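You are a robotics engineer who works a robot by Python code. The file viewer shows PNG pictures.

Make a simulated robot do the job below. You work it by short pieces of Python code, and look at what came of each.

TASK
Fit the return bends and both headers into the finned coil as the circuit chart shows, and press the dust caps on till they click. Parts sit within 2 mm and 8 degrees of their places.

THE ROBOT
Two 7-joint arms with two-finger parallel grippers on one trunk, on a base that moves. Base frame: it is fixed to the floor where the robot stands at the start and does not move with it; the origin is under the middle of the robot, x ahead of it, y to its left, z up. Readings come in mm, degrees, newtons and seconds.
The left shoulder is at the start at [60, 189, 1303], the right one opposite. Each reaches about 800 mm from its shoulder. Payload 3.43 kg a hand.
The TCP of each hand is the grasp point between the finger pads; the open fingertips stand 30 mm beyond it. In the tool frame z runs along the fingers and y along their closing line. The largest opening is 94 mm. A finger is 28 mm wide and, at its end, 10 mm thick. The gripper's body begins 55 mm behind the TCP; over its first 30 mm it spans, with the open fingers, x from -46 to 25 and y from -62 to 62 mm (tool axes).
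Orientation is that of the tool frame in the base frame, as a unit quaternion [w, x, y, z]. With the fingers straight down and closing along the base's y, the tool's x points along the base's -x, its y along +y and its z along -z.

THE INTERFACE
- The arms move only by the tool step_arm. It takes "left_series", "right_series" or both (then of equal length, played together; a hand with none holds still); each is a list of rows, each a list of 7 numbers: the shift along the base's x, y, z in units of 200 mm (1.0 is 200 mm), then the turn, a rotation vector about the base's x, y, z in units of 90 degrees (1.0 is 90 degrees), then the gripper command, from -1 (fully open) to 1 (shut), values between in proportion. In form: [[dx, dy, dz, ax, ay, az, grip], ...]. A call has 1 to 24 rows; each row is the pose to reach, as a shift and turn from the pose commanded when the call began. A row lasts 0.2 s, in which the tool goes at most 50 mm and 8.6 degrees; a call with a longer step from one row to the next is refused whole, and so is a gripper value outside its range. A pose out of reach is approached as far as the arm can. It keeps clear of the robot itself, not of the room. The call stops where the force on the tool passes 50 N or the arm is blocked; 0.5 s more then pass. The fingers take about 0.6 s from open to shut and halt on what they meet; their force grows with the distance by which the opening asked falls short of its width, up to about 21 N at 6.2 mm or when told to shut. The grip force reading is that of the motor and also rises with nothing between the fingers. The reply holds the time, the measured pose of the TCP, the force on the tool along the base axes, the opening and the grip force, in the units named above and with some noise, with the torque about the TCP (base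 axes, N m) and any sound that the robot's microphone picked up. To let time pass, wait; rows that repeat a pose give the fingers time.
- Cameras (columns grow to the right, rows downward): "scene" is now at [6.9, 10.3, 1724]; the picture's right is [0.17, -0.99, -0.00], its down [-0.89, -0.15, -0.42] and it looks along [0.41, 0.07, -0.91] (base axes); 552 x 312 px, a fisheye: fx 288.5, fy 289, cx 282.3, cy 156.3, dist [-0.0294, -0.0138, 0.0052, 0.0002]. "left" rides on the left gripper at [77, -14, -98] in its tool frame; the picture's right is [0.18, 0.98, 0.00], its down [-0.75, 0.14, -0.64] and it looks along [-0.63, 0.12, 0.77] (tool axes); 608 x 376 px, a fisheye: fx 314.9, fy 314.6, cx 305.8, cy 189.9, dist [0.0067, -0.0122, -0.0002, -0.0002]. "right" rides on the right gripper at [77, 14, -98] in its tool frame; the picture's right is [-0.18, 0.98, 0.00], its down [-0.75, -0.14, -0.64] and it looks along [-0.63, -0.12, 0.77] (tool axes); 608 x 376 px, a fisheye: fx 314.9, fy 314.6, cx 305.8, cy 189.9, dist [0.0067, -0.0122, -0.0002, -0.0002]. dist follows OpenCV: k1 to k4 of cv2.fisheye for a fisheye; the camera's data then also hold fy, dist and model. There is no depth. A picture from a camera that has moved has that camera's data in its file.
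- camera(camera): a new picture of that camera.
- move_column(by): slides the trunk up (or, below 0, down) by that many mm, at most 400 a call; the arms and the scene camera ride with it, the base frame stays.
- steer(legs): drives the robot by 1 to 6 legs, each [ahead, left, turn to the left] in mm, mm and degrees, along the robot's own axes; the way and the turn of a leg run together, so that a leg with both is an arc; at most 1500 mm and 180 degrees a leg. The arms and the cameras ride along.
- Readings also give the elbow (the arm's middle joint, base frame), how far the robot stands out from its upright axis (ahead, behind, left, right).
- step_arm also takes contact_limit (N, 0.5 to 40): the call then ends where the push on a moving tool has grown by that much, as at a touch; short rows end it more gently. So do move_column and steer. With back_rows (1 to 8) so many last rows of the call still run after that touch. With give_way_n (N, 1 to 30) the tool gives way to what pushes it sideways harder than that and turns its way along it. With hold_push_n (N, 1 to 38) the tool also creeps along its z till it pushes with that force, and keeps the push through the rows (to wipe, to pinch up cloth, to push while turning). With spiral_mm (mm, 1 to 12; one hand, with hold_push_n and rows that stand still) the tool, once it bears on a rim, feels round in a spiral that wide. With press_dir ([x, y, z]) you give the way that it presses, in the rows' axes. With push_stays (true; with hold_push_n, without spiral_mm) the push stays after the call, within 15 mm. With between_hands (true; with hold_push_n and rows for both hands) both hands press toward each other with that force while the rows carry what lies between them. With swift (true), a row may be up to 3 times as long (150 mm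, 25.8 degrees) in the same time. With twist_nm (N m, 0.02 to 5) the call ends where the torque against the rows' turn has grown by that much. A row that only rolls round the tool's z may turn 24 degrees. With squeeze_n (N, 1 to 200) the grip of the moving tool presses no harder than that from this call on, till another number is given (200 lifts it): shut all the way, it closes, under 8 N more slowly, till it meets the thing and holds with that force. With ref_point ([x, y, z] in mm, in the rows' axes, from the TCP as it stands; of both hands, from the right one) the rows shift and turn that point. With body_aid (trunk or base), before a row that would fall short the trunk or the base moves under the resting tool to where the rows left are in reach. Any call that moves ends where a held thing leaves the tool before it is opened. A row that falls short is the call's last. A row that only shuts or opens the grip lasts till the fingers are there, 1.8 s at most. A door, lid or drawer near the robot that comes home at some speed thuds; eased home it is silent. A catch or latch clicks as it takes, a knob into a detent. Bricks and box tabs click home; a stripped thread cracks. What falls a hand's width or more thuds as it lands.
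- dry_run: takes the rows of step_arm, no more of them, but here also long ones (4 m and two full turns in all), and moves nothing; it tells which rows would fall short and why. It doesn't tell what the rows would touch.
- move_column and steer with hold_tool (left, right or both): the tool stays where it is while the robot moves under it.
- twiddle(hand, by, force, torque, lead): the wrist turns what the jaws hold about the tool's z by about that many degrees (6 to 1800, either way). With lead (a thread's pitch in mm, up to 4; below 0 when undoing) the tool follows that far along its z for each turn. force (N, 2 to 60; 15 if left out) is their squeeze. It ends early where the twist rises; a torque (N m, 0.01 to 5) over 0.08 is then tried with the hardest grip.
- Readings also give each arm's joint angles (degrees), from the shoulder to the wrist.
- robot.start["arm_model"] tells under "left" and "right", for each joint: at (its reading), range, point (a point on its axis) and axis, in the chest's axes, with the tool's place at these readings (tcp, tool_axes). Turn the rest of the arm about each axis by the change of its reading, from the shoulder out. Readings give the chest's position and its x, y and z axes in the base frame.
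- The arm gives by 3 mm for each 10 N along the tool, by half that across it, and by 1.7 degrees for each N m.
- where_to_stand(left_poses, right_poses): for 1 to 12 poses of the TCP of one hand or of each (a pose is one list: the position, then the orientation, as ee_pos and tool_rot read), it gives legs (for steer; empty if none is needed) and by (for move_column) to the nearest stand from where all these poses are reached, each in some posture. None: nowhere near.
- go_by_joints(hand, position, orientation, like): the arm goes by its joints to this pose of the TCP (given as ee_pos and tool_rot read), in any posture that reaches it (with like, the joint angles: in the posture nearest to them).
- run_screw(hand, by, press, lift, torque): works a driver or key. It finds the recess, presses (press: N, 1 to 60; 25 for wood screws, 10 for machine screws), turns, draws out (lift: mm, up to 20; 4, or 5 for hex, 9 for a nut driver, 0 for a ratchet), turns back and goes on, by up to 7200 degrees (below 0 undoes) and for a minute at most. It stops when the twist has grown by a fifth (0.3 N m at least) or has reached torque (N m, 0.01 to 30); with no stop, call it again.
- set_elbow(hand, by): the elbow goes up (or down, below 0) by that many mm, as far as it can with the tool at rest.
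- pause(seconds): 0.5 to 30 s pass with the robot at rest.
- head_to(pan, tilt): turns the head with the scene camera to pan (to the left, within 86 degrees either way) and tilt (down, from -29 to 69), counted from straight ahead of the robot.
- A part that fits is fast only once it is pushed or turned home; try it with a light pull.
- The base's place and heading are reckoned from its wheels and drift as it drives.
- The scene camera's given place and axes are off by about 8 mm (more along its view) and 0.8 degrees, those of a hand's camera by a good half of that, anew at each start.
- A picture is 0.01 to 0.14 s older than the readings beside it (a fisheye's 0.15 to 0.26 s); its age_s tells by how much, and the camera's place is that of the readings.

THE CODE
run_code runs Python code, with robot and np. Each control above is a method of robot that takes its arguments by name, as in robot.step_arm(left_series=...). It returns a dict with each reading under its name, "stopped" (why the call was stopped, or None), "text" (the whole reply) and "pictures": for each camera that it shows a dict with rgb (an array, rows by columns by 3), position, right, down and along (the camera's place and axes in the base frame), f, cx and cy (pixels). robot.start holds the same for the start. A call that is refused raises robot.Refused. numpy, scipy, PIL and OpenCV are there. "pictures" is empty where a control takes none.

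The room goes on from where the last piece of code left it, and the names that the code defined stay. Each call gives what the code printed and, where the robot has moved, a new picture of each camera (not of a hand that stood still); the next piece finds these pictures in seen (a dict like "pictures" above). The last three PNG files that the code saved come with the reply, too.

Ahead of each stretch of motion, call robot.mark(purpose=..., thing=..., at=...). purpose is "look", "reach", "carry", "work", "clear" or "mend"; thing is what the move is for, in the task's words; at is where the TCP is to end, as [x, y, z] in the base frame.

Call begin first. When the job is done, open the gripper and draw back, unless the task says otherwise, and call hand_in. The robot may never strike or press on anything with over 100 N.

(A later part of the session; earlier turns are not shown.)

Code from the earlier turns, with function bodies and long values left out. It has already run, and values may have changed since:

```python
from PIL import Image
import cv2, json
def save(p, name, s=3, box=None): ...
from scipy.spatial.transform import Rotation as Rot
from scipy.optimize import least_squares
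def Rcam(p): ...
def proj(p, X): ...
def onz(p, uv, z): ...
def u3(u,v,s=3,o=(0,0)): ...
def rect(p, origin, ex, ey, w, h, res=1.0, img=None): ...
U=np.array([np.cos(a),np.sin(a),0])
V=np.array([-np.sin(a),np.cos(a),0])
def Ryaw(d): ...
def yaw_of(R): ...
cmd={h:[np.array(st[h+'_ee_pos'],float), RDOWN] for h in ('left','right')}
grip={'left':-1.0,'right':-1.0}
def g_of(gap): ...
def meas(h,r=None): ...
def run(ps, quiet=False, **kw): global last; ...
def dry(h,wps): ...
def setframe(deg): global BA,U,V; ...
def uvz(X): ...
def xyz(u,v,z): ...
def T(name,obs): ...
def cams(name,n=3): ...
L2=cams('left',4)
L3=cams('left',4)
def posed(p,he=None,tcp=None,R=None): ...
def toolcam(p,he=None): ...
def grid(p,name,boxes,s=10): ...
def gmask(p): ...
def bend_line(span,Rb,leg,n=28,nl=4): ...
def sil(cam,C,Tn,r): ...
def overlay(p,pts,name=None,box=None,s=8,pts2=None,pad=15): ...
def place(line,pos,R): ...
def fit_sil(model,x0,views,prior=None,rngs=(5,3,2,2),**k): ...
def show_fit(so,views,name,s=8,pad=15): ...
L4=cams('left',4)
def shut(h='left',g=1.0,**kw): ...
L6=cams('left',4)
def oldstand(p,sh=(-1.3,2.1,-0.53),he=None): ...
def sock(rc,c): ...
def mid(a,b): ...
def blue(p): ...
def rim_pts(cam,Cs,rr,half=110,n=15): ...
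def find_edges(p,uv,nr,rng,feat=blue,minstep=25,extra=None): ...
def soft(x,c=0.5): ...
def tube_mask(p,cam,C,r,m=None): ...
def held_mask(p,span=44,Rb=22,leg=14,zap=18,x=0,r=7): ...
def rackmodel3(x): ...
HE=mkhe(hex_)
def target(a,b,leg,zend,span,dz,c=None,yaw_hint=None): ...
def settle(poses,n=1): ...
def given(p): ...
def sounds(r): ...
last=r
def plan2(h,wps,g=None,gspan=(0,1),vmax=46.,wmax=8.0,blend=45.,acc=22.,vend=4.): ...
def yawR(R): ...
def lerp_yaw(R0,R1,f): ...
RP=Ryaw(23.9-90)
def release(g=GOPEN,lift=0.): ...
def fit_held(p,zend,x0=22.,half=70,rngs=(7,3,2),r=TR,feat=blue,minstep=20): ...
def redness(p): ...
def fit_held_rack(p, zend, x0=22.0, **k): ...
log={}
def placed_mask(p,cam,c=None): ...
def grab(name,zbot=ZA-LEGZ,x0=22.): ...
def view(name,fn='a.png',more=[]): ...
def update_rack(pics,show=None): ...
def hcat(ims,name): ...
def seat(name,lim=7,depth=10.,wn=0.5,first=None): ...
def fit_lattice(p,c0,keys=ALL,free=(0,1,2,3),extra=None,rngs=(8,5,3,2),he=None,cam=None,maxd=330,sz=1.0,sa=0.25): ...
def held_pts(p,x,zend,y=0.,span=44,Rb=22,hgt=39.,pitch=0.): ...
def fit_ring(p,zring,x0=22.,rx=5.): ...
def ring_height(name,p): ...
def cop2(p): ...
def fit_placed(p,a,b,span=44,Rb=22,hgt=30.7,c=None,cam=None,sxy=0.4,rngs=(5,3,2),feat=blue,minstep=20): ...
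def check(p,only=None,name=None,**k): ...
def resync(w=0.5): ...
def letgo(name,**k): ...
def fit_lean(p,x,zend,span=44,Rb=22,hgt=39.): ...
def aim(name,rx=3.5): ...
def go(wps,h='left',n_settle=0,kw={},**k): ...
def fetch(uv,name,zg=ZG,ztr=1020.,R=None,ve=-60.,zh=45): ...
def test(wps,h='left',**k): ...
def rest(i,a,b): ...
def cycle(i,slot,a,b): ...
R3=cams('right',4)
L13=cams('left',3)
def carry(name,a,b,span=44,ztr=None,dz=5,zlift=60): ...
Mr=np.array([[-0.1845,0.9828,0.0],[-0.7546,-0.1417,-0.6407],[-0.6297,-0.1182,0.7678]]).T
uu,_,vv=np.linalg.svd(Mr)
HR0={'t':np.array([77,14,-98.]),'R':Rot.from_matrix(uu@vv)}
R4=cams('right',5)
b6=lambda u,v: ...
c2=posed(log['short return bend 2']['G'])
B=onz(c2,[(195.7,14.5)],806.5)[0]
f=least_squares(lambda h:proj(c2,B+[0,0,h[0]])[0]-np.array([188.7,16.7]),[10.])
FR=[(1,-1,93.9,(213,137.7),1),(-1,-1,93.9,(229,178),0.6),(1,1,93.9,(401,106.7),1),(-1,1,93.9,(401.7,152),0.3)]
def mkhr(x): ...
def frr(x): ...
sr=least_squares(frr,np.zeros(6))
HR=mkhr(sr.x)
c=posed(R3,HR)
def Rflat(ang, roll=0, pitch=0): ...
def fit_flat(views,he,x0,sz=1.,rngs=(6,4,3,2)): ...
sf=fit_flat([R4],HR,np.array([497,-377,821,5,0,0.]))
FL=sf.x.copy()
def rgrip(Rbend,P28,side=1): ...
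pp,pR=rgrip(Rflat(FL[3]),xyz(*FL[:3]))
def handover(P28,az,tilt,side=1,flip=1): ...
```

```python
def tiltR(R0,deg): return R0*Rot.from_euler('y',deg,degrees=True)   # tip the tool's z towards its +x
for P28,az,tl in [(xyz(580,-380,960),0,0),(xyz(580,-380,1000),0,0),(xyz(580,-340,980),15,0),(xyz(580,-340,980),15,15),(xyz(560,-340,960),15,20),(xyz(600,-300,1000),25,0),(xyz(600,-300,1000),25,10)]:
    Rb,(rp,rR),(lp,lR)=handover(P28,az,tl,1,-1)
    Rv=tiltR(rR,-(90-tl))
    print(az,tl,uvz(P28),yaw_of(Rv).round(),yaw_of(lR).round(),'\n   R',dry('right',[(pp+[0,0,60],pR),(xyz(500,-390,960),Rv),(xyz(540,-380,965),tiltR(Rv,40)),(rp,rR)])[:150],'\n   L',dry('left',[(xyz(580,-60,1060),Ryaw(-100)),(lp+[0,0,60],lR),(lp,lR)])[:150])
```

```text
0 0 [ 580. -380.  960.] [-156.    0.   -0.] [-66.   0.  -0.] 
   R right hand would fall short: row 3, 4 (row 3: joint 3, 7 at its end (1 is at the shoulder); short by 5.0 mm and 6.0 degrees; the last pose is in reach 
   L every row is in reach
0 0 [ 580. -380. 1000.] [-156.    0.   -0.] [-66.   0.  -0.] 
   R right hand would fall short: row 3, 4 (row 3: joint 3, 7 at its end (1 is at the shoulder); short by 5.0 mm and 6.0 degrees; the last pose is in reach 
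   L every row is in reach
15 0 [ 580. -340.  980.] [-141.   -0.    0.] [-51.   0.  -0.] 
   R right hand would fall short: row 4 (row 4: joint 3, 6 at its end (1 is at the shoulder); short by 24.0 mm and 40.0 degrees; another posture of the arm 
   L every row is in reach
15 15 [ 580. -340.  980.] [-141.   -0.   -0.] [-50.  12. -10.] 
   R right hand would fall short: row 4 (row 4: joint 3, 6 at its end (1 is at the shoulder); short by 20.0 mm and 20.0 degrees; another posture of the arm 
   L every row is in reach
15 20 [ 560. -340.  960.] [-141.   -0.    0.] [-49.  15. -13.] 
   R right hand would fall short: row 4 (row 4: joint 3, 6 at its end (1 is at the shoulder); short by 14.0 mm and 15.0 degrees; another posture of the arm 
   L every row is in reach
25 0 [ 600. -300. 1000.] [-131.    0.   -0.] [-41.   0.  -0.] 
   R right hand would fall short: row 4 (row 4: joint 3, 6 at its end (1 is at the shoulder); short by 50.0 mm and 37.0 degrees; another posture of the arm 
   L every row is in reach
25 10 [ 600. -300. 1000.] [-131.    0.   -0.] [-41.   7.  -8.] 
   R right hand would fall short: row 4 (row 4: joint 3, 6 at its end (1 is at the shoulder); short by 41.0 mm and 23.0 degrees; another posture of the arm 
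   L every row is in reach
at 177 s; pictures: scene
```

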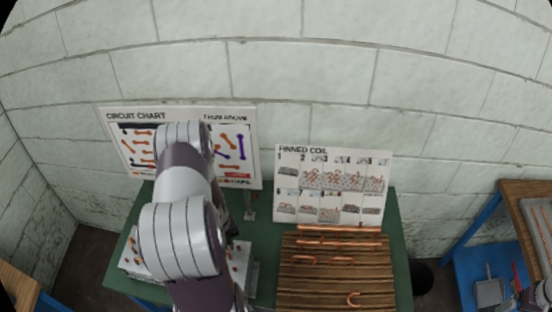

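```python
pp,pR=rgrip(Rflat(FL[3]),xyz(*FL[:3]),-1); print(uvz(pp),yaw_of(pR))
for P28,az,tl in [(xyz(580,-390,960),0,0),(xyz(580,-390,1000),0,0),(xyz(600,-380,980),2,0),(xyz(580,-370,980),4,10),(xyz(560,-380,960),2,15)]:
    Rb,(rp,rR),(lp,lR)=handover(P28,az,tl,-1,-1)
    Rv=tiltR(rR,(90-tl))
    print(az,tl,uvz(P28),yaw_of(Rv).round(),yaw_of(lR).round(),'\n   R',dry('right',[(pp+[0,0,110],pR),(pp,pR),(pp+[0,0,60],pR),(xyz(500,-390,960),Rv),(xyz(540,-385,965),tiltR(Rv,-40)),(rp,rR)])[:150],'\n   L',dry('left',[(xyz(580,-60,1060),Ryaw(-100)),(lp+[0,0,60],lR),(lp,lR)])[:150])
```

```text
[ 492.59 -380.99  847.47] [118.73   0.    -0.  ]
0 0 [ 580. -390.  960.] [24.  0.  0.] [-66.   0.  -0.] 
   R every row is in reach 
   L every row is in reach
0 0 [ 580. -390. 1000.] [24.  0.  0.] [-66.   0.  -0.] 
   R every row is in reach 
   L every row is in reach
2 0 [ 600. -380.  980.] [26. -0.  0.] [-64.   0.  -0.] 
   R every row is in reach 
   L every row is in reach
4 10 [ 580. -370.  980.] [28. -0.  0.] [-62.   9.  -5.] 
   R every row is in reach 
   L every row is in reach
2 15 [ 560. -380.  960.] [26. -0.  0.] [-63.  13.  -7.] 
   R every row is in reach 
   L every row is in reach
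at 177 s; pictures: scene
```

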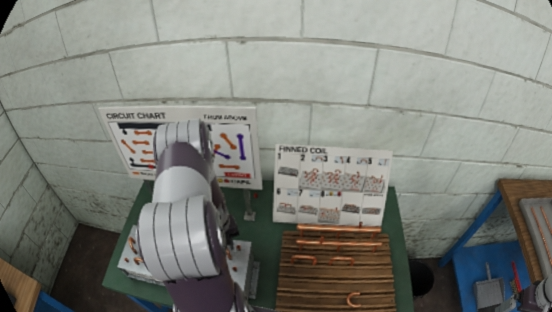

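```python
cmd['right']=[meas('right')[0],Ryaw(-0.2)]
robot.mark(purpose='mend',thing='fallen short return bend',at=pp.tolist())
go([(pp+[0,0,75],pR)],h='right',g=g_of(72),n_settle=1)
R5=cams('right',4)
sf=fit_flat([R5],HR,FL.copy(),sz=3,rngs=(10,6,4,3,2)); print(sf.x,sf.sd,sf.n,sf.rms)
overlay(R5,sil(*sf.model[0][1:])[0],'a.png',box=(190,0,440,230),s=5,pts2=sf.E[0][0][sf.E[0][1]]); print(last['right_joint angles'])
```

```text
right t 182.5 pos [ 603.5 -148.3  924.1] ypr [119.23   0.12  -0.2 ] F [0.0, -0.6, 0.6] T [0.01, 0.0, -0.01] gap 71.6 gf 0.0 stop None
   rows 19 cmd-meas [ 1.46  0.6  -1.63]
[ 491.3  -385.17  823.28    1.78    2.14    5.88] [0.1  0.69 0.71 0.67 1.79 2.74] 86 0.22750683719228312
[-26.3, 57.0, 15.9, 105.1, -2.4, 2.0, -90.3]
at 183 s; pictures: scene, right, a.png
```

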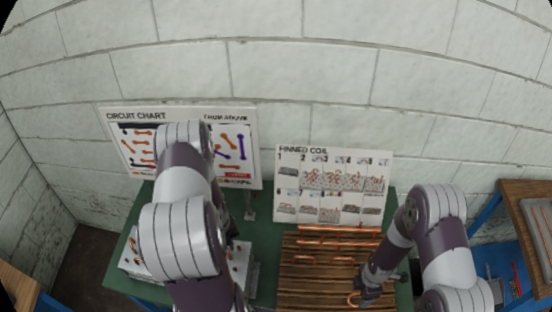

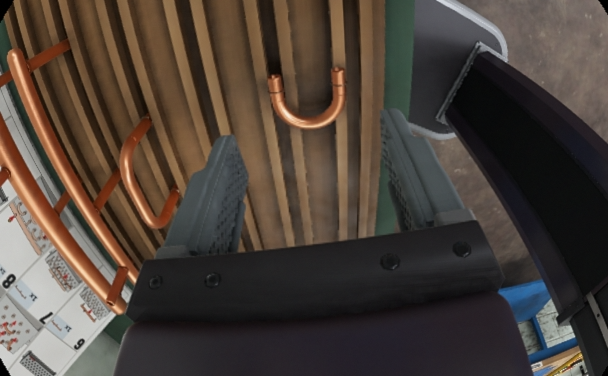

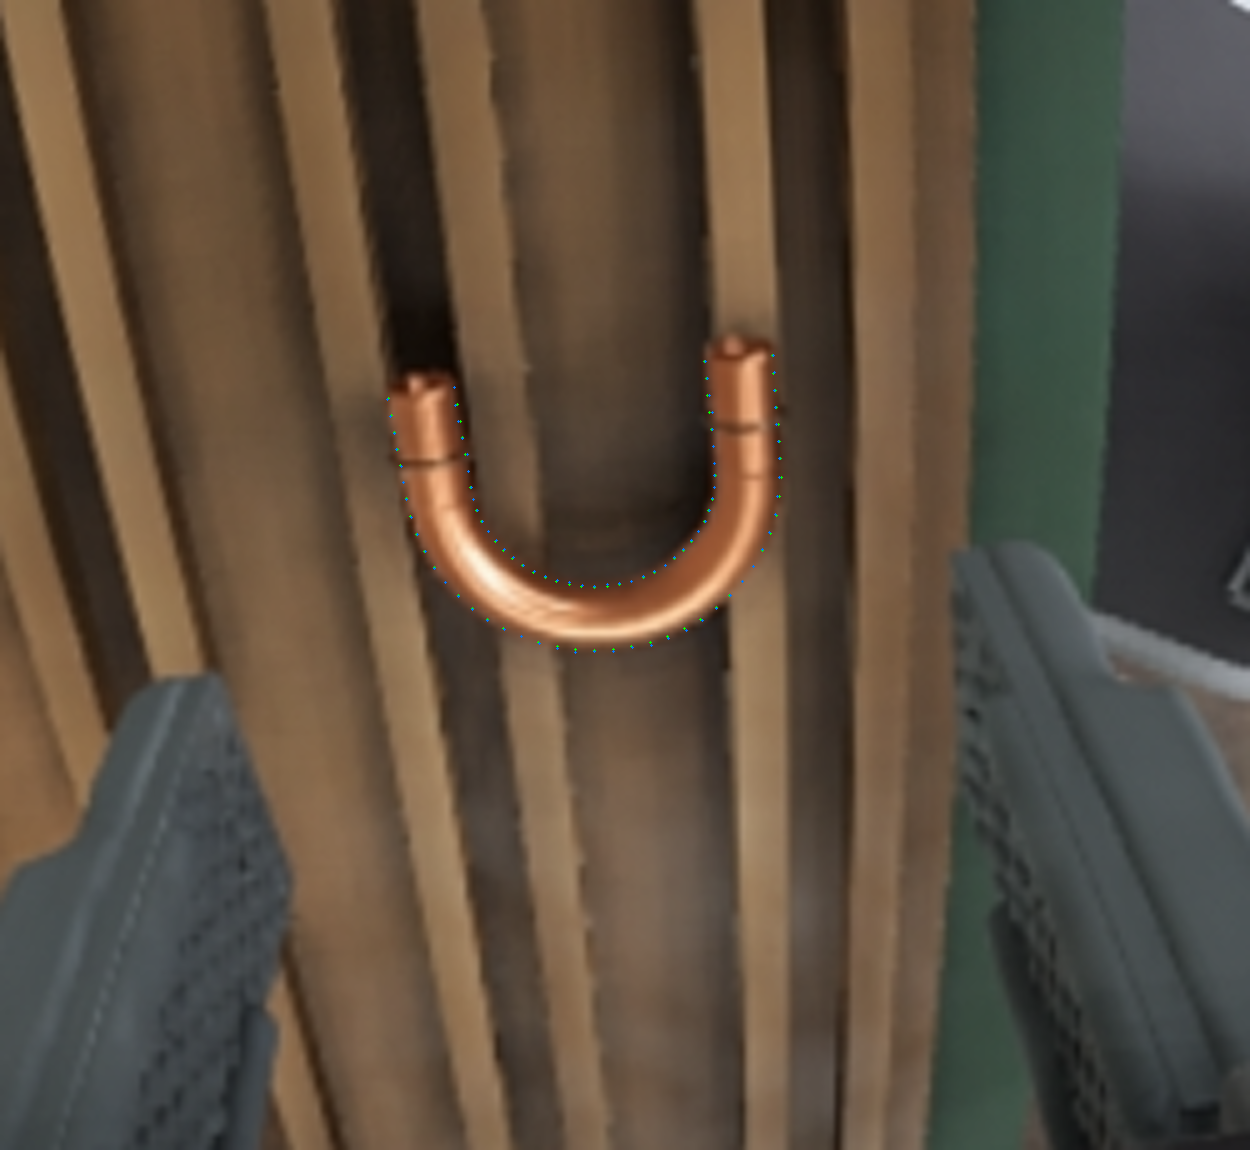

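```python
FL=sf.x.copy()
pp,pR=rgrip(Rflat(FL[3]),xyz(FL[0],FL[1]-1,821.5),-1)
robot.mark(purpose='mend',thing='fallen short return bend',at=pp.tolist())
go([(pp+[0,0,9],pR)],h='right',g=g_of(68),vend=8)
r=run({'right':[(pp+[0,0,dz],pR,grip['right']) for dz in (5,2,-1,-3.5,-6)]},contact_limit=3.5)
if r['stopped']: cmd['right'][0]=np.array([pp[0],pp[1],meas('right')[0][2]])
R6=cams('right',3)
sf=fit_flat([R6],HR,FL.copy(),sz=3,rngs=(8,5,3,2)); print(sf.x,sf.n,sf.rms,'tcp',uvz(R6['tcp']))
overlay(R6,sil(*sf.model[0][1:])[0],'a.png',box=(190,50,440,250),s=5,pts2=sf.E[0][0][sf.E[0][1]]);
```

```text
right t 183.8 pos [ 602.3 -152.9  857.5] ypr [116.4    0.16  -0.04] F [0.0, 0.8, -0.3] T [-0.02, -0.01, -0.02] gap 68.9 gf 0.1 stop None
   rows 4 cmd-meas [ 3.59 -0.05 -1.  ]
right t 185.2 pos [ 605.5 -153.8  848.1] ypr [116.4    0.16  -0.04] F [0.2, -0.2, -0.4] T [0.02, 0.05, -0.02] gap 68.9 gf 0.0 stop stopped in row 5 (right hand): the force on the tool changed by as much as was asked; the commanded pose now lies on the row's line, as far along as the tool got
[ 492.33 -384.91  822.78    1.61    0.8     2.16] 86 0.20706562430964673 tcp [ 490.6  -386.78  848.1 ]
at 185 s; pictures: scene, right, a.png
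```

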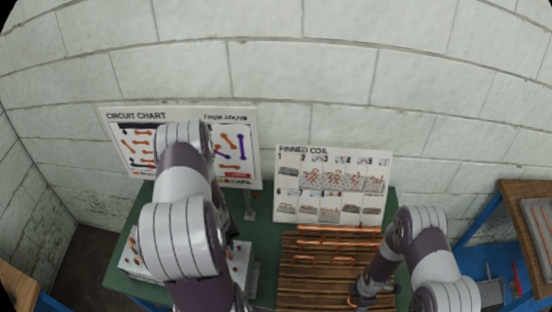

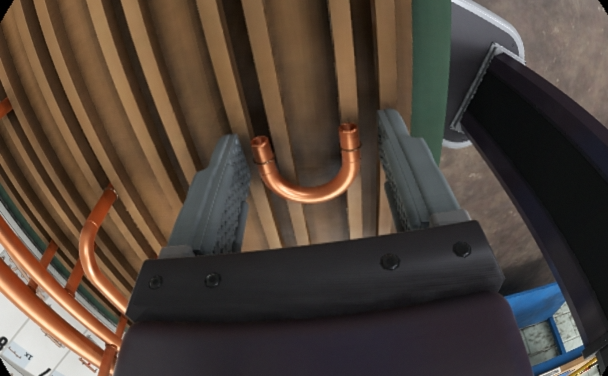

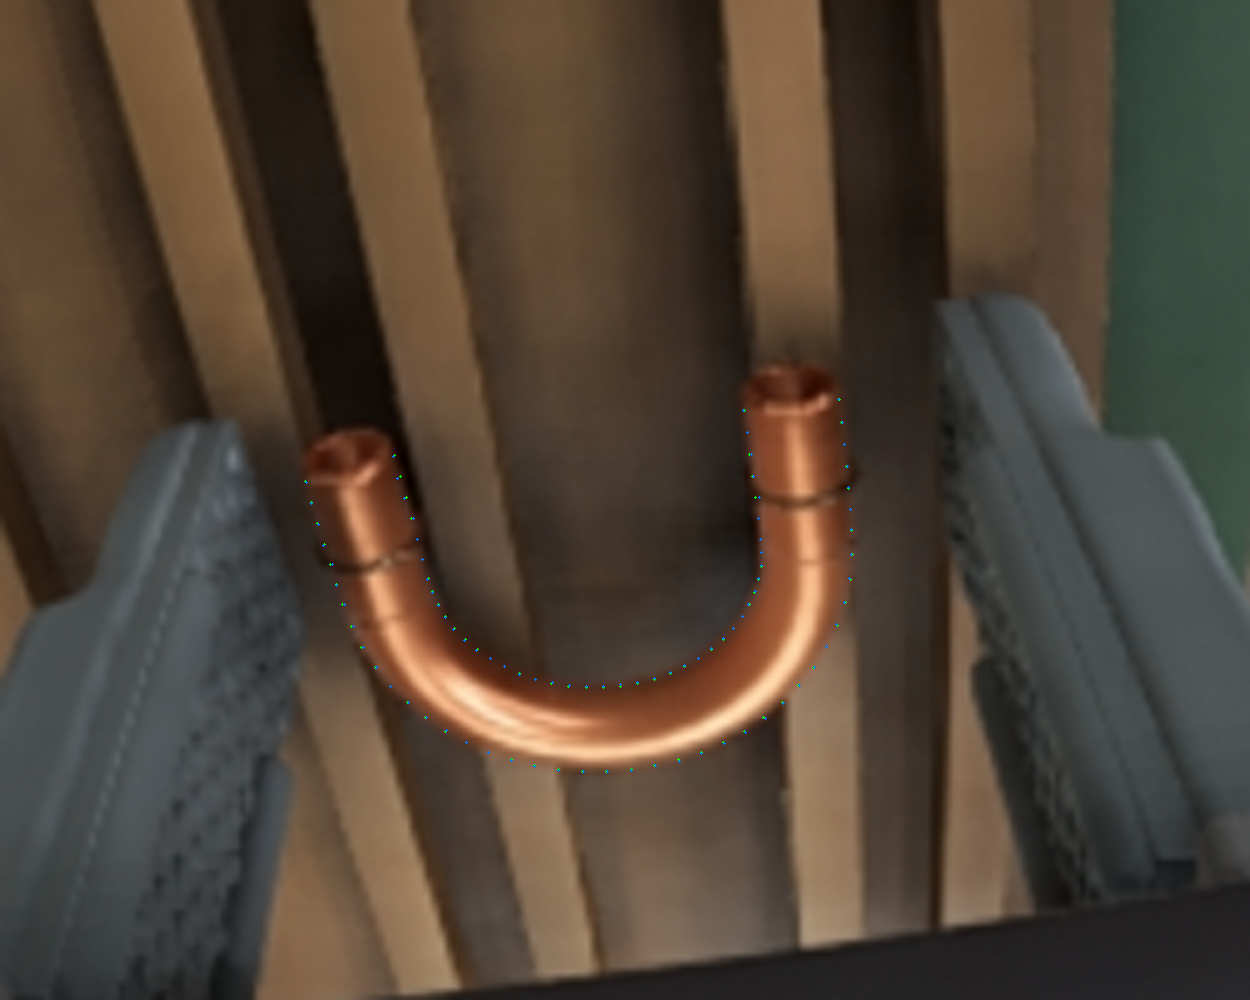

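```python
cmd['right'][0]=cmd['right'][0]  # stays
p0,R0=cmd['right']; p1=p0+U*0.8+[0,0,0.4]
r=run({'right':[(p1,R0,g_of(60)),(p1,R0,1.0),(p1,R0,1.0)]})
assert 48<r['right_finger_gap']<57
go([(p1+[0,0,25],R0,9)],h='right',vend=6)
R7=cams('right',3)
x0=np.array([*uvz(R7['tcp']+[0,0,-25.5]),1.6,0,0]); x0[1]+=2
sf=fit_flat([R7],HR,x0,sz=2,rngs=(8,5,3,2)); print(sf.x,sf.sd,sf.n,sf.rms,'tcp',uvz(R7['tcp']))
overlay(R7,sil(*sf.model[0][1:])[0],'a.png',box=(190,50,440,250),s=5,pts2=sf.E[0][0][sf.E[0][1]]);
```

```text
right t 186.4 pos [ 605.8 -153.5  848.1] ypr [116.4   0.   -0. ] F [1.2, -1.1, 2.3] T [0.07, -0.01, 0.0] gap 52.4 gf 21.4 stop None
right t 187.4 pos [ 603.9 -151.7  872.3] ypr [116.4   0.   -0. ] F [-1.6, -1.0, -0.1] T [0.0, 0.0, 0.02] gap 52.4 gf 21.1 stop None
   rows 3 cmd-meas [ 2.72 -0.93  1.2 ]
[ 489.74 -383.52  847.12    1.16    1.03    4.71] [0.07 0.57 0.31 0.52 0.79 1.33] 86 0.23010279616492063 tcp [ 489.99 -384.21  872.3 ]
at 187 s; pictures: scene, right, a.png
```

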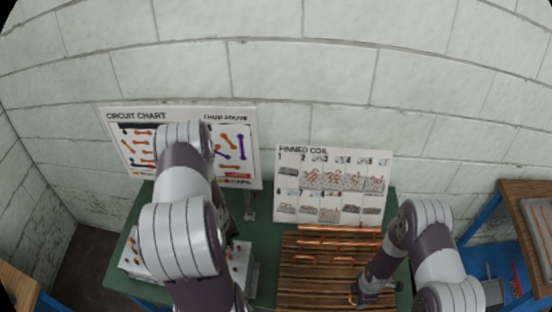

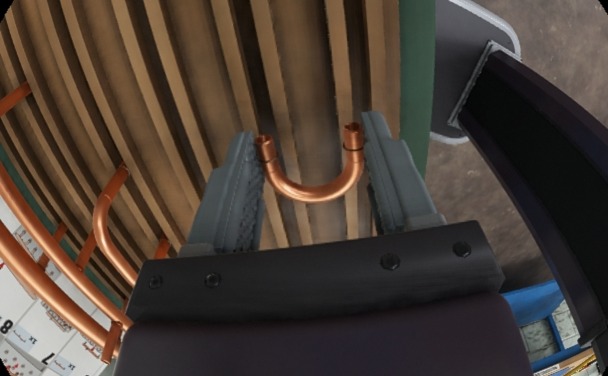

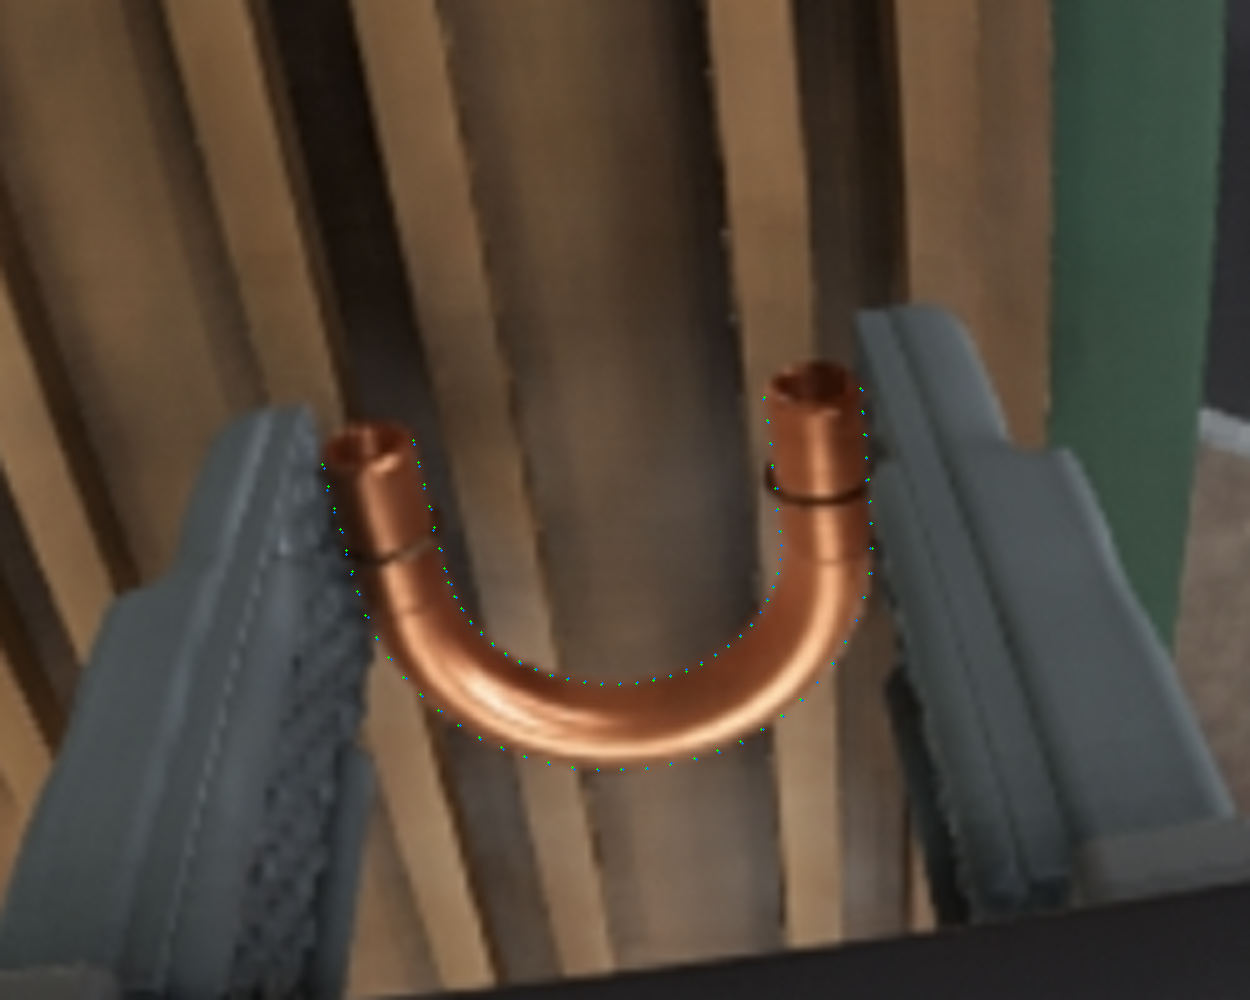

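```python
PH=xyz(590,-390,980)
Rb,(rp,rR),(lp,lR)=handover(PH,0,0,-1,-1); Rv=tiltR(rR,90)
wp=[(xyz(492,-386,925),Ryaw(75)),(xyz(505,-390,955),Rv),(xyz(540,-390,968),tiltR(Rv,-42)),(rp,rR)]
print(test(wp,h='right'))
robot.mark(purpose='mend',thing='fallen short return bend',at=rp.tolist())
go(wp,h='right',vend=8); print(last['right_joint angles'],last['right_elbow'],uvz(last['right_elbow']))
p=uvz(cmd['left'][0])
wl=[(xyz(p[0],p[1],1035),None),(xyz(590,-300,1085),RP),(lp+[0,0,50],RP)]
print(test(wl)); print(dry('left',[(lp+[0,0,50],RP),(lp,RP)]))
```

```text
(26, 'every row is in reach')
right t 190.8 pos [ 622.8 -148.6  955. ] ypr [24.69 -4.28  1.88] F [-0.4, 0.4, 0.0] T [0.01, 0.03, -0.02] gap 0.0 gf 16.6 stop stopped in row 13 (right hand): the held thing left the tool; the commanded pose is now the measured one
   rows 25 cmd-meas [0. 0. 0.]
[-24.9, 61.9, -4.4, 120.0, 0.8, -2.3, -0.3] [564.2, -173.9, 1430.2] [ 444.69 -388.35 1430.2 ]
(13, 'every row is in reach')
every row is in reach
at 191 s; pictures: scene, right
```

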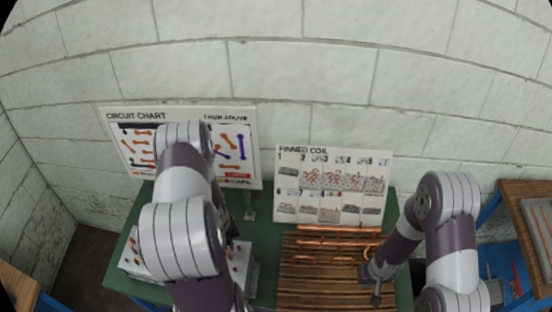

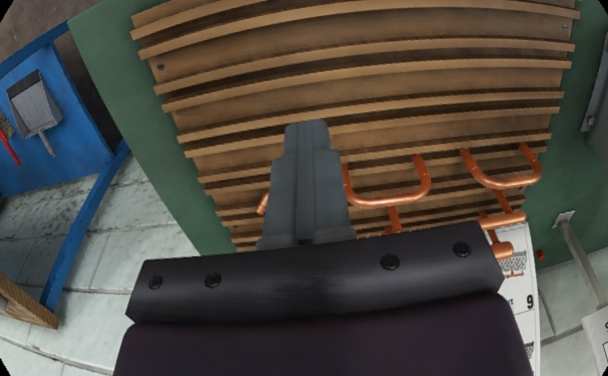

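```python
print(last['text'][-700:])
S4=cams('scene',8); R8=cams('right',4)
save(S4,'a.png',12,(280,215,410,300)); save(R8,'b.png',5,(200,100,560,290))
print(uvz(onz(S4,[(371,252)],825)))
```

```text
.976, 0.008]
right_ft_force: [-0.4, 0.4, 0.0]
right_ft_torque: [0.01, 0.03, -0.02]
right_finger_gap: 0.0
right_grasp_force: 16.6
right_joint angles: [-24.9, 61.9, -4.4, 120.0, 0.8, -2.3, -0.3]
right_elbow: [564.2, -173.9, 1430.2]
right joints allow a turn about the tool's z of: [330.0, -330.0]
trunk travel left (down, up): [-871.0, 119.0]
robot x, y, heading: [239.1, -110.7, 0.3]
stands out: [429.0, 256.0, 487.0, 274.0]
chest position: [240.3, -110.1, 1298.0]
chest axes: [[1.0, 0.0032, -0.0016], [-0.0032, 1.0, -0.0013], [0.0016, 0.0013, 1.0]]
head pan, tilt: [28.1, 43.9]
heard: thud, thud
stopped in row 13 (right hand): the held thing left the tool; the commanded pose is now the measured one
[[ 687.66 -455.04  825.  ]]
at 191 s; pictures: a.png, b.png
```

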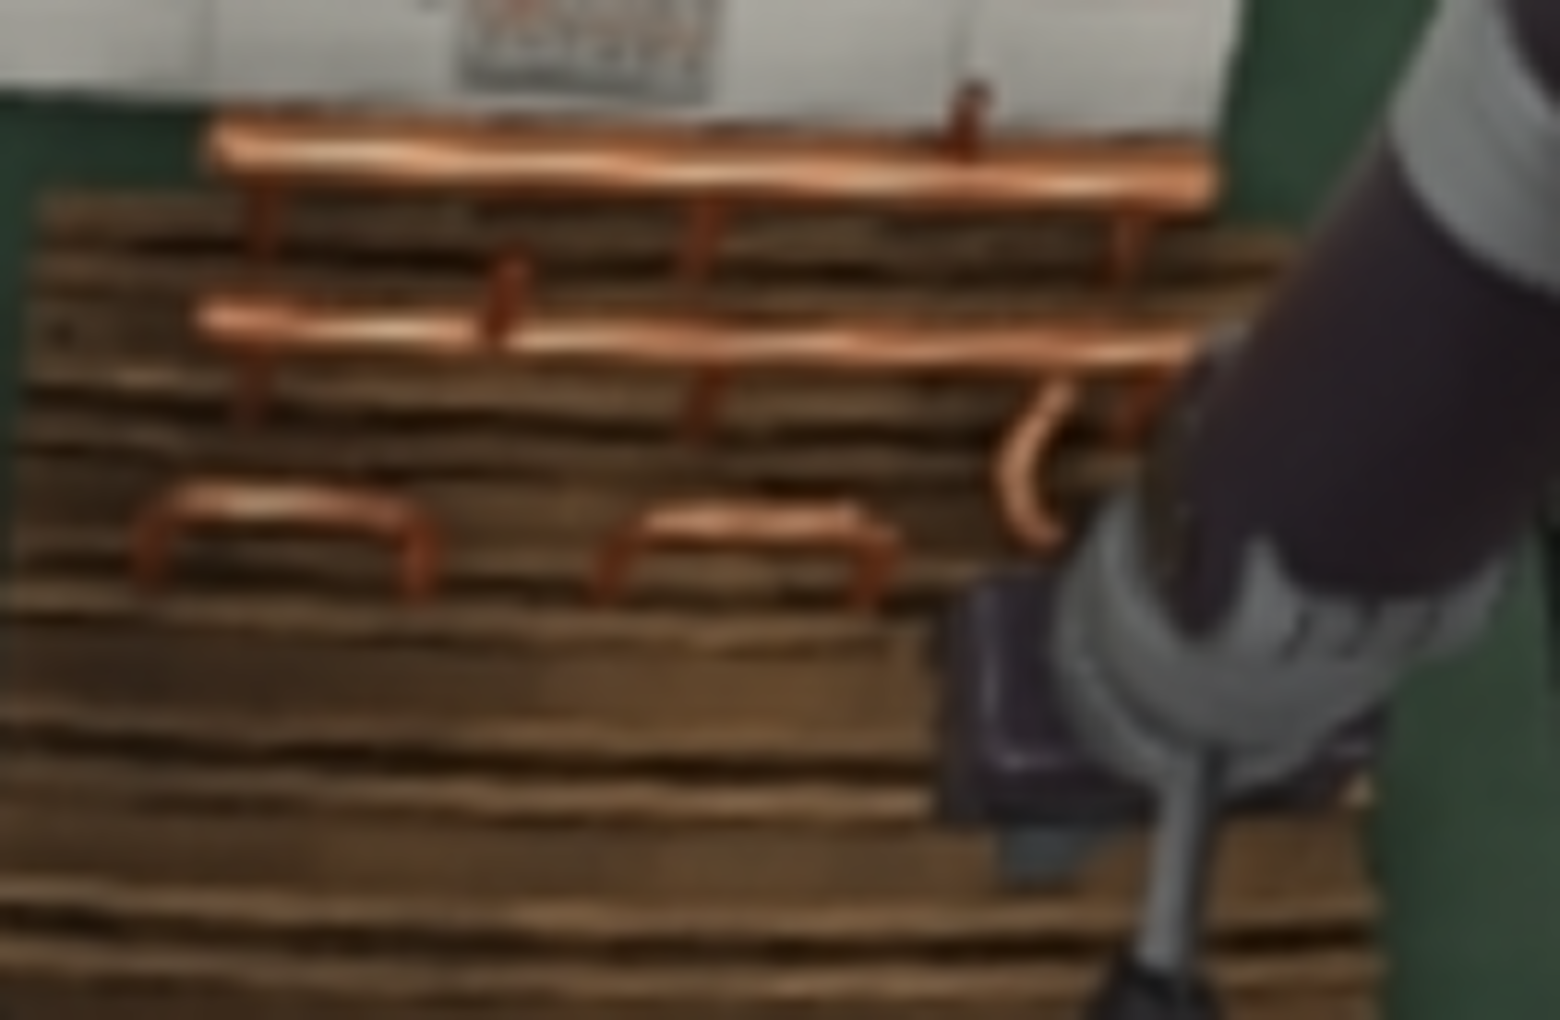

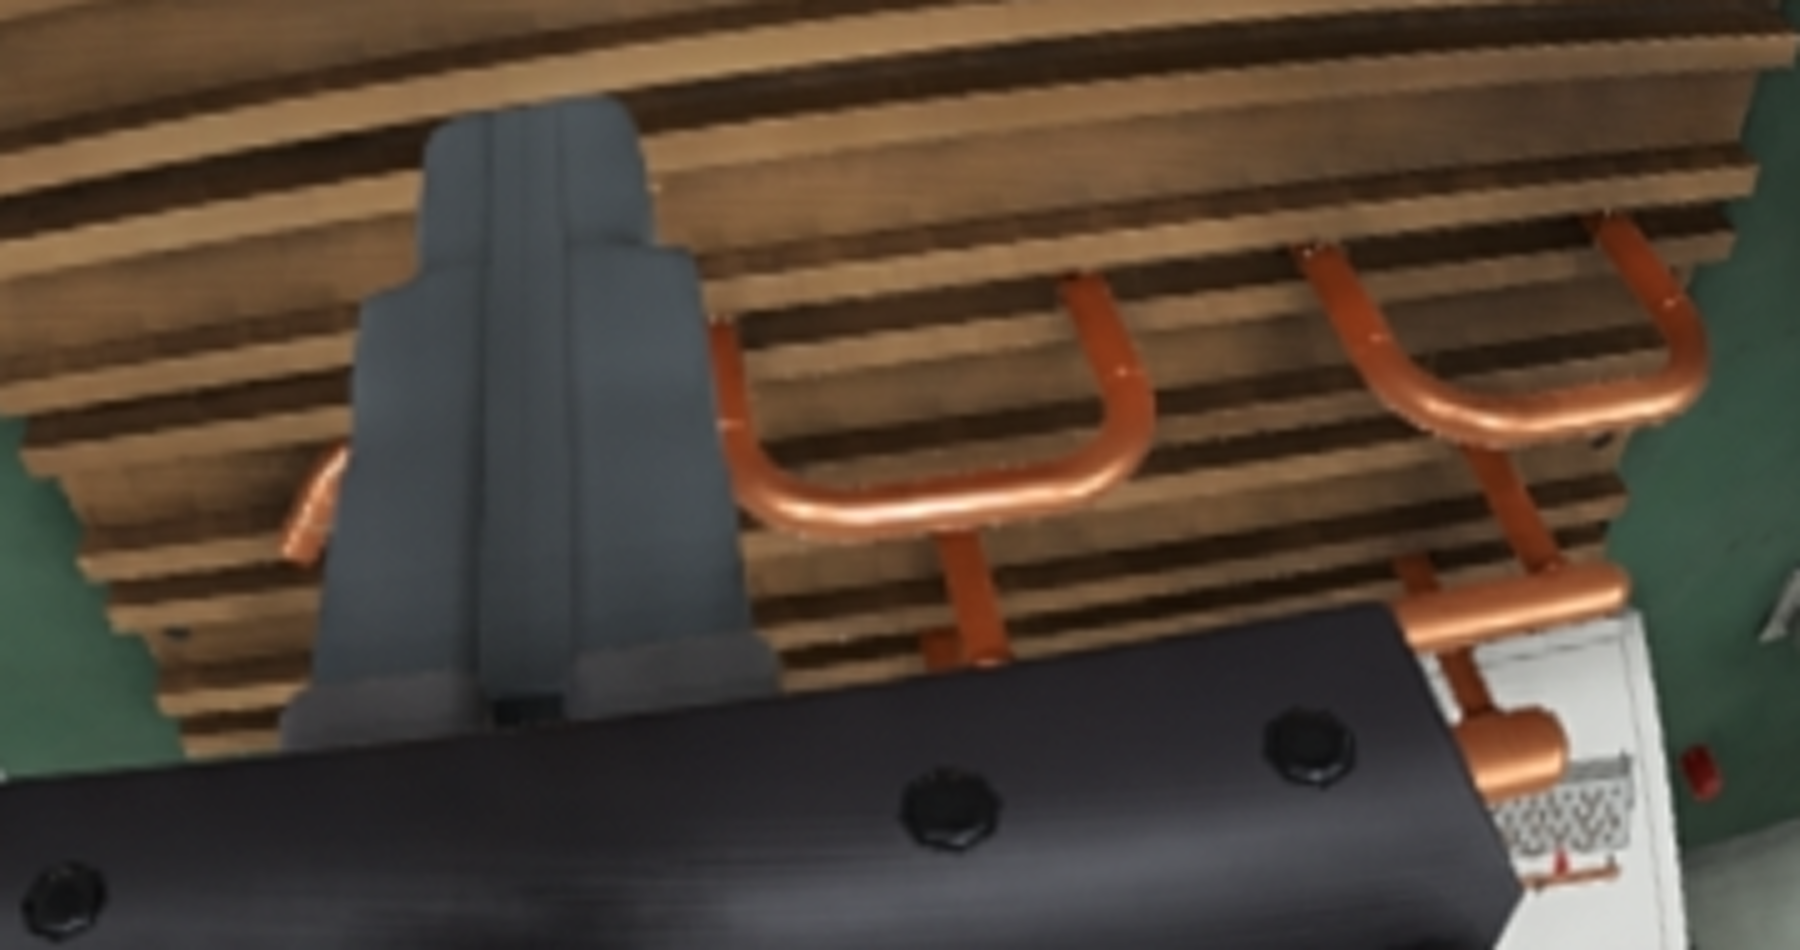

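```python
for i in range(7,13):
    print(i,[l for l in log[f'short return bend {i}']['seat_r']['text'].split('\n') if 'trunk' in l or 'heard' in l])
Gs=[log[f'short return bend {i}']['G'] for i in range(2,13)]
save(L13,'a.png',5,(330,0,560,280))
def seg(A,B,n=12):
    A=np.asarray(A,float);B=np.asarray(B,float); t=np.linspace(0,1,n)[:,None]; return A+(B-A)*t,np.tile((B-A)/np.linalg.norm(B-A),(n,1))
l5=lambda u,v:u3(u,v,5,(330,0))
T('thin stub top',[(posed(L3),u3(1512,697)),(posed(L4),u3(1657,976)),(posed(L13),(487,151))])
T('thick stub top',[(posed(L2),u3(1620,220)),(posed(L13),(521,245))])
T('thin left end',[(posed(L3),u3(1578,424)),(posed(L4),u3(1775,645)),(posed(L13),(458,33))])
T('thick left end',[(posed(L3),u3(1675,478)),(posed(L13),(520,31))])
```

```text
7 ['trunk travel left (down, up): [-875.0, 115.0]']
8 ['trunk travel left (down, up): [-875.0, 115.0]']
9 ['trunk travel left (down, up): [-875.0, 115.0]']
10 ['trunk travel left (down, up): [-873.0, 117.0]']
11 ['trunk travel left (down, up): [-872.0, 118.0]']
12 ['trunk travel left (down, up): [-871.0, 119.0]']
thin stub top [ 679.26 -257.02  919.75] [array([-0.1,  1.4]), array([ 1.4, -2.1]), array([-1. ,  0.9])]
thick stub top [ 734.74 -387.16  924.23] [array([-0.6, -0.1]), array([0.6, 0.2])]
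thin left end [ 680.2  -177.41  875.68] [array([-0.6,  0.5]), array([ 0.7, -0.6]), array([ 0.1, -0.1])]
thick left end [ 734.29 -180.68  880.69] [array([ 0.1, -0.1]), array([0. , 0.2])]
at 191 s; pictures: a.png
```

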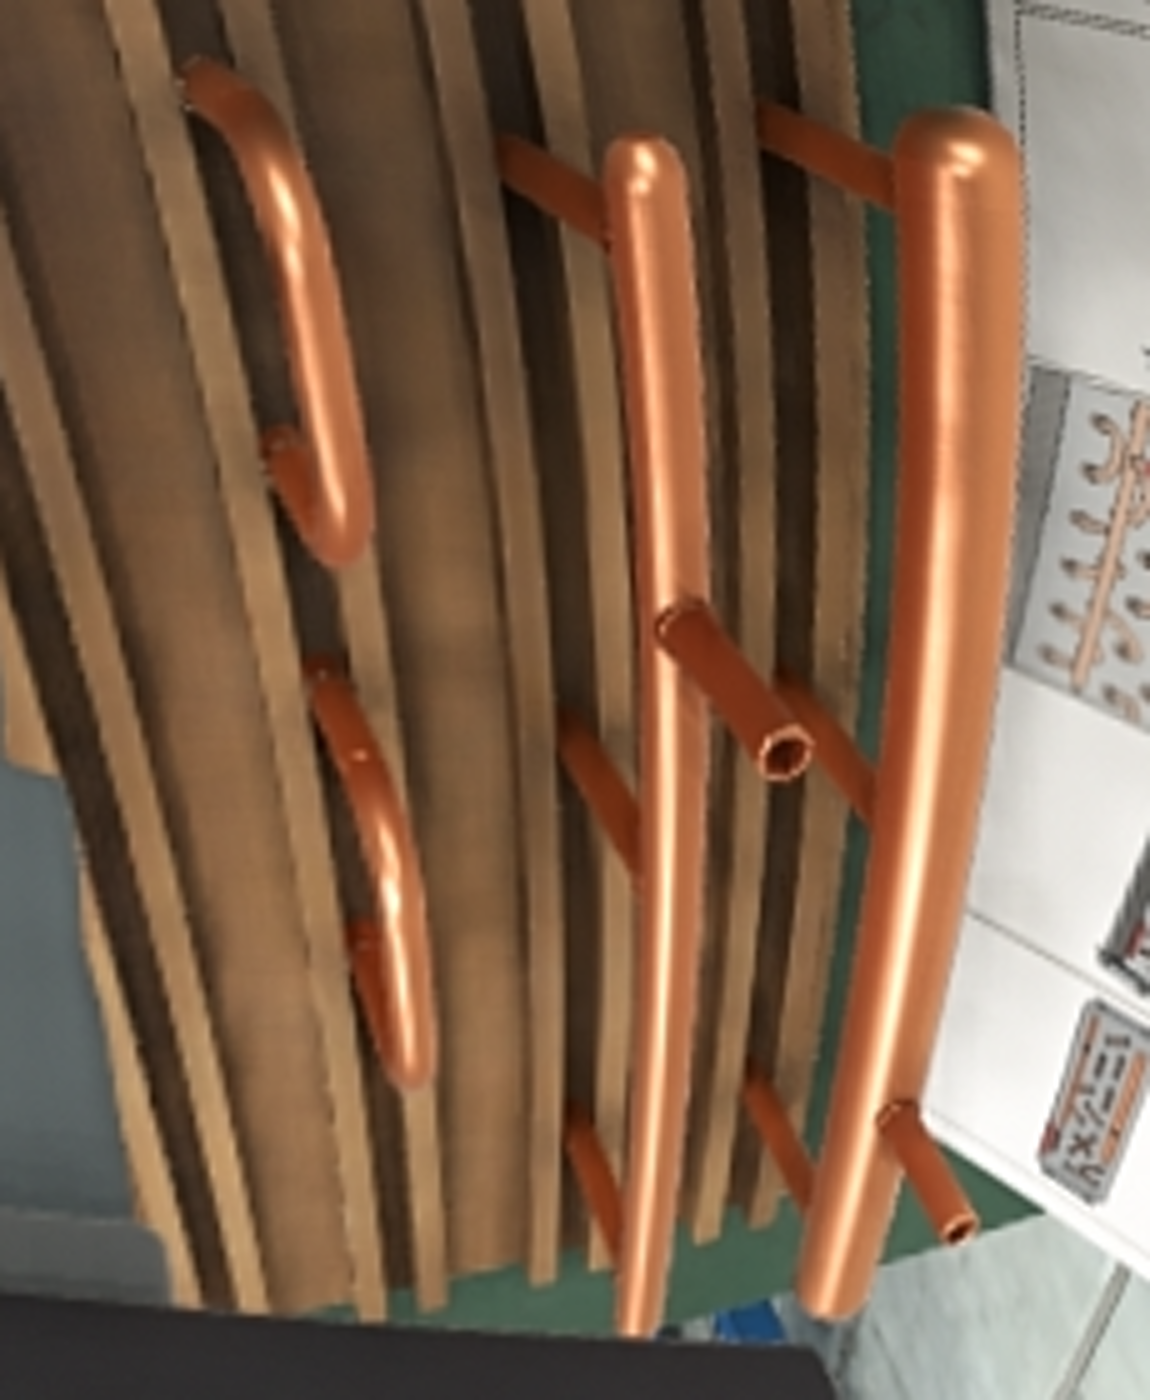

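```python
cmd['right']=list(meas('right'))
tg=xyz(632,-455,935)
robot.mark(purpose='mend',thing='fallen short return bend',at=xyz(645,-450,848).tolist())
P=plan2('right',[(tg,Ryaw(105))]); P=[(p,R,g_of(26)) for p,R,g in P]; P=P+[P[-1]]
print(dry('right',[(tg,Ryaw(105)),(xyz(648,-455,845),Ryaw(105))]))
r=run({'right':P})
R9=cams('right',4); save(R9,'a.png',4,(130,0,480,260))
```

```text
every row is in reach
right t 194.3 pos [ 762.5 -159.6  934.8] ypr [104.95   0.16  -0.02] F [-0.7, -0.3, 0.0] T [-0.02, -0.01, 0.0] gap 26.2 gf 0.1 stop None
at 194 s; pictures: scene, right, a.png
```

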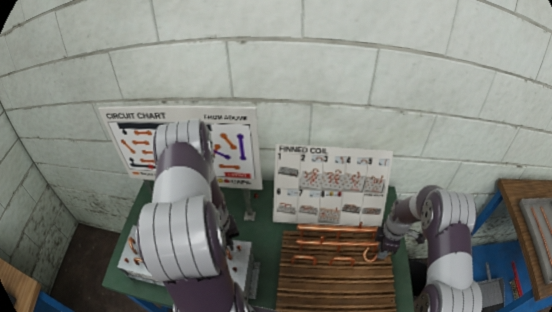

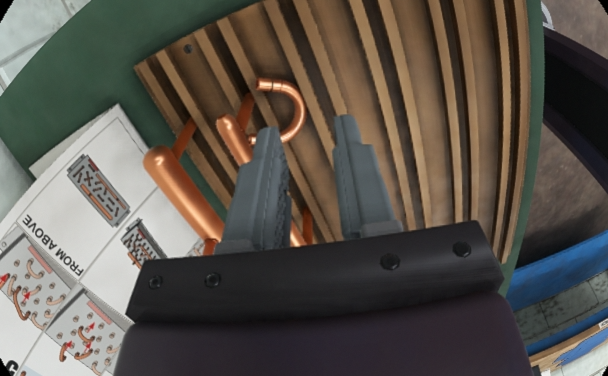

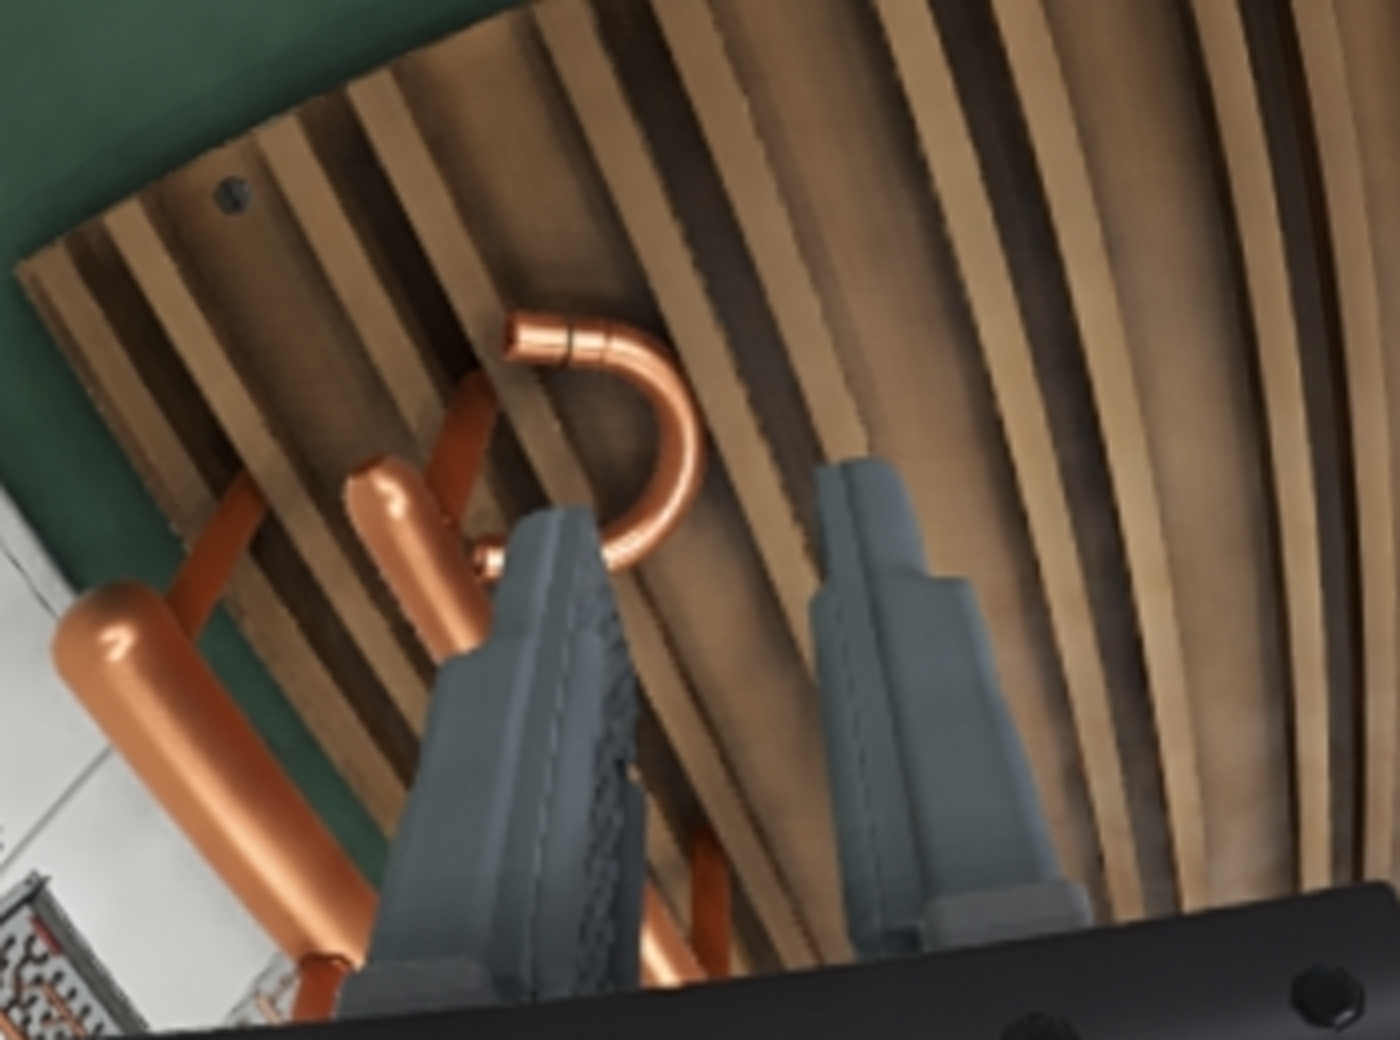

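```python
r4=lambda u,v:u3(u,v,4,(130,0)); c=posed(R9,HR)
print(uvz(onz(c,[r4(510,335),r4(482,560),r4(686,450)],822.8)), uvz(onz(c,[r4(232,195)],808)), uvz(onz(c,[r4(385,492)],877)), uvz(onz(c,[r4(478,385)],818)))
E=uvz(onz(c,[r4(510,335),r4(482,560),r4(686,450)],822.8)); mdl=(E[0]+E[1])/2; dirn=(E[2]-mdl)/np.linalg.norm(E[2]-mdl)
ang=np.degrees(np.arctan2(-dirn[0],dirn[1])); x0=np.array([*(E[2]-28*dirn),ang,0,0])
def fit_flat(views,he,x0,sz=1.,rngs=(6,4,3,2),mask=False):
    line=bend_line(44,22,15,n=30,nl=6)
    def mod(x):
        Rr_=Rflat(x[3],x[4],x[5]); return [(i,posed(p,he),*place(line,xyz(*x[:3])+Rr_.apply([0,0,28]),Rr_),4.66) for i,p in enumerate(views)]
    return fit_sil(mod,x0,views,prior=lambda x:np.array([(x[2]-x0[2])/sz,x[4]/5,x[5]/5]),rngs=rngs,mask=mask)
HEl=HE; HE=HR; gmask(R9); HE=HEl
sf=fit_flat([R9],HR,x0,sz=1.5,mask=True); print(sf.x,sf.sd,sf.n,sf.rms); FL=sf.x.copy()
im=rect(c,xyz(740,-380,817.8),-V,-U,150,160,0.15)
for u in range(600,740,10):
    y=int((740-u)/0.15); cv2.line(im,(0,y),(14,y),(255,255,0),1); cv2.putText(im,str(u),(16,y+4),0,0.45,(255,255,0),1)
for v in range(-520,-380,10):
    x=int((-380-v)/0.15); cv2.line(im,(x,0),(x,14),(255,255,0),1); cv2.putText(im,str(v),(x-18,28),0,0.45,(255,255,0),1)
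Image.fromarray(im).save('a.png')
```

```text
[[ 665.66 -471.12  822.8 ]
 [ 691.04 -428.62  822.8 ]
 [ 643.58 -437.35  822.8 ]] [[ 708.25 -515.75  808.  ]] [[ 678.59 -471.29  877.  ]] [[ 676.95 -462.51  818.  ]]
[ 669.21 -446.94  823.61   57.98  -13.24  -14.42] [0.35 0.53 1.2  1.7  1.3  2.09] 70 0.3468571528941238
at 194 s; pictures: a.png
```

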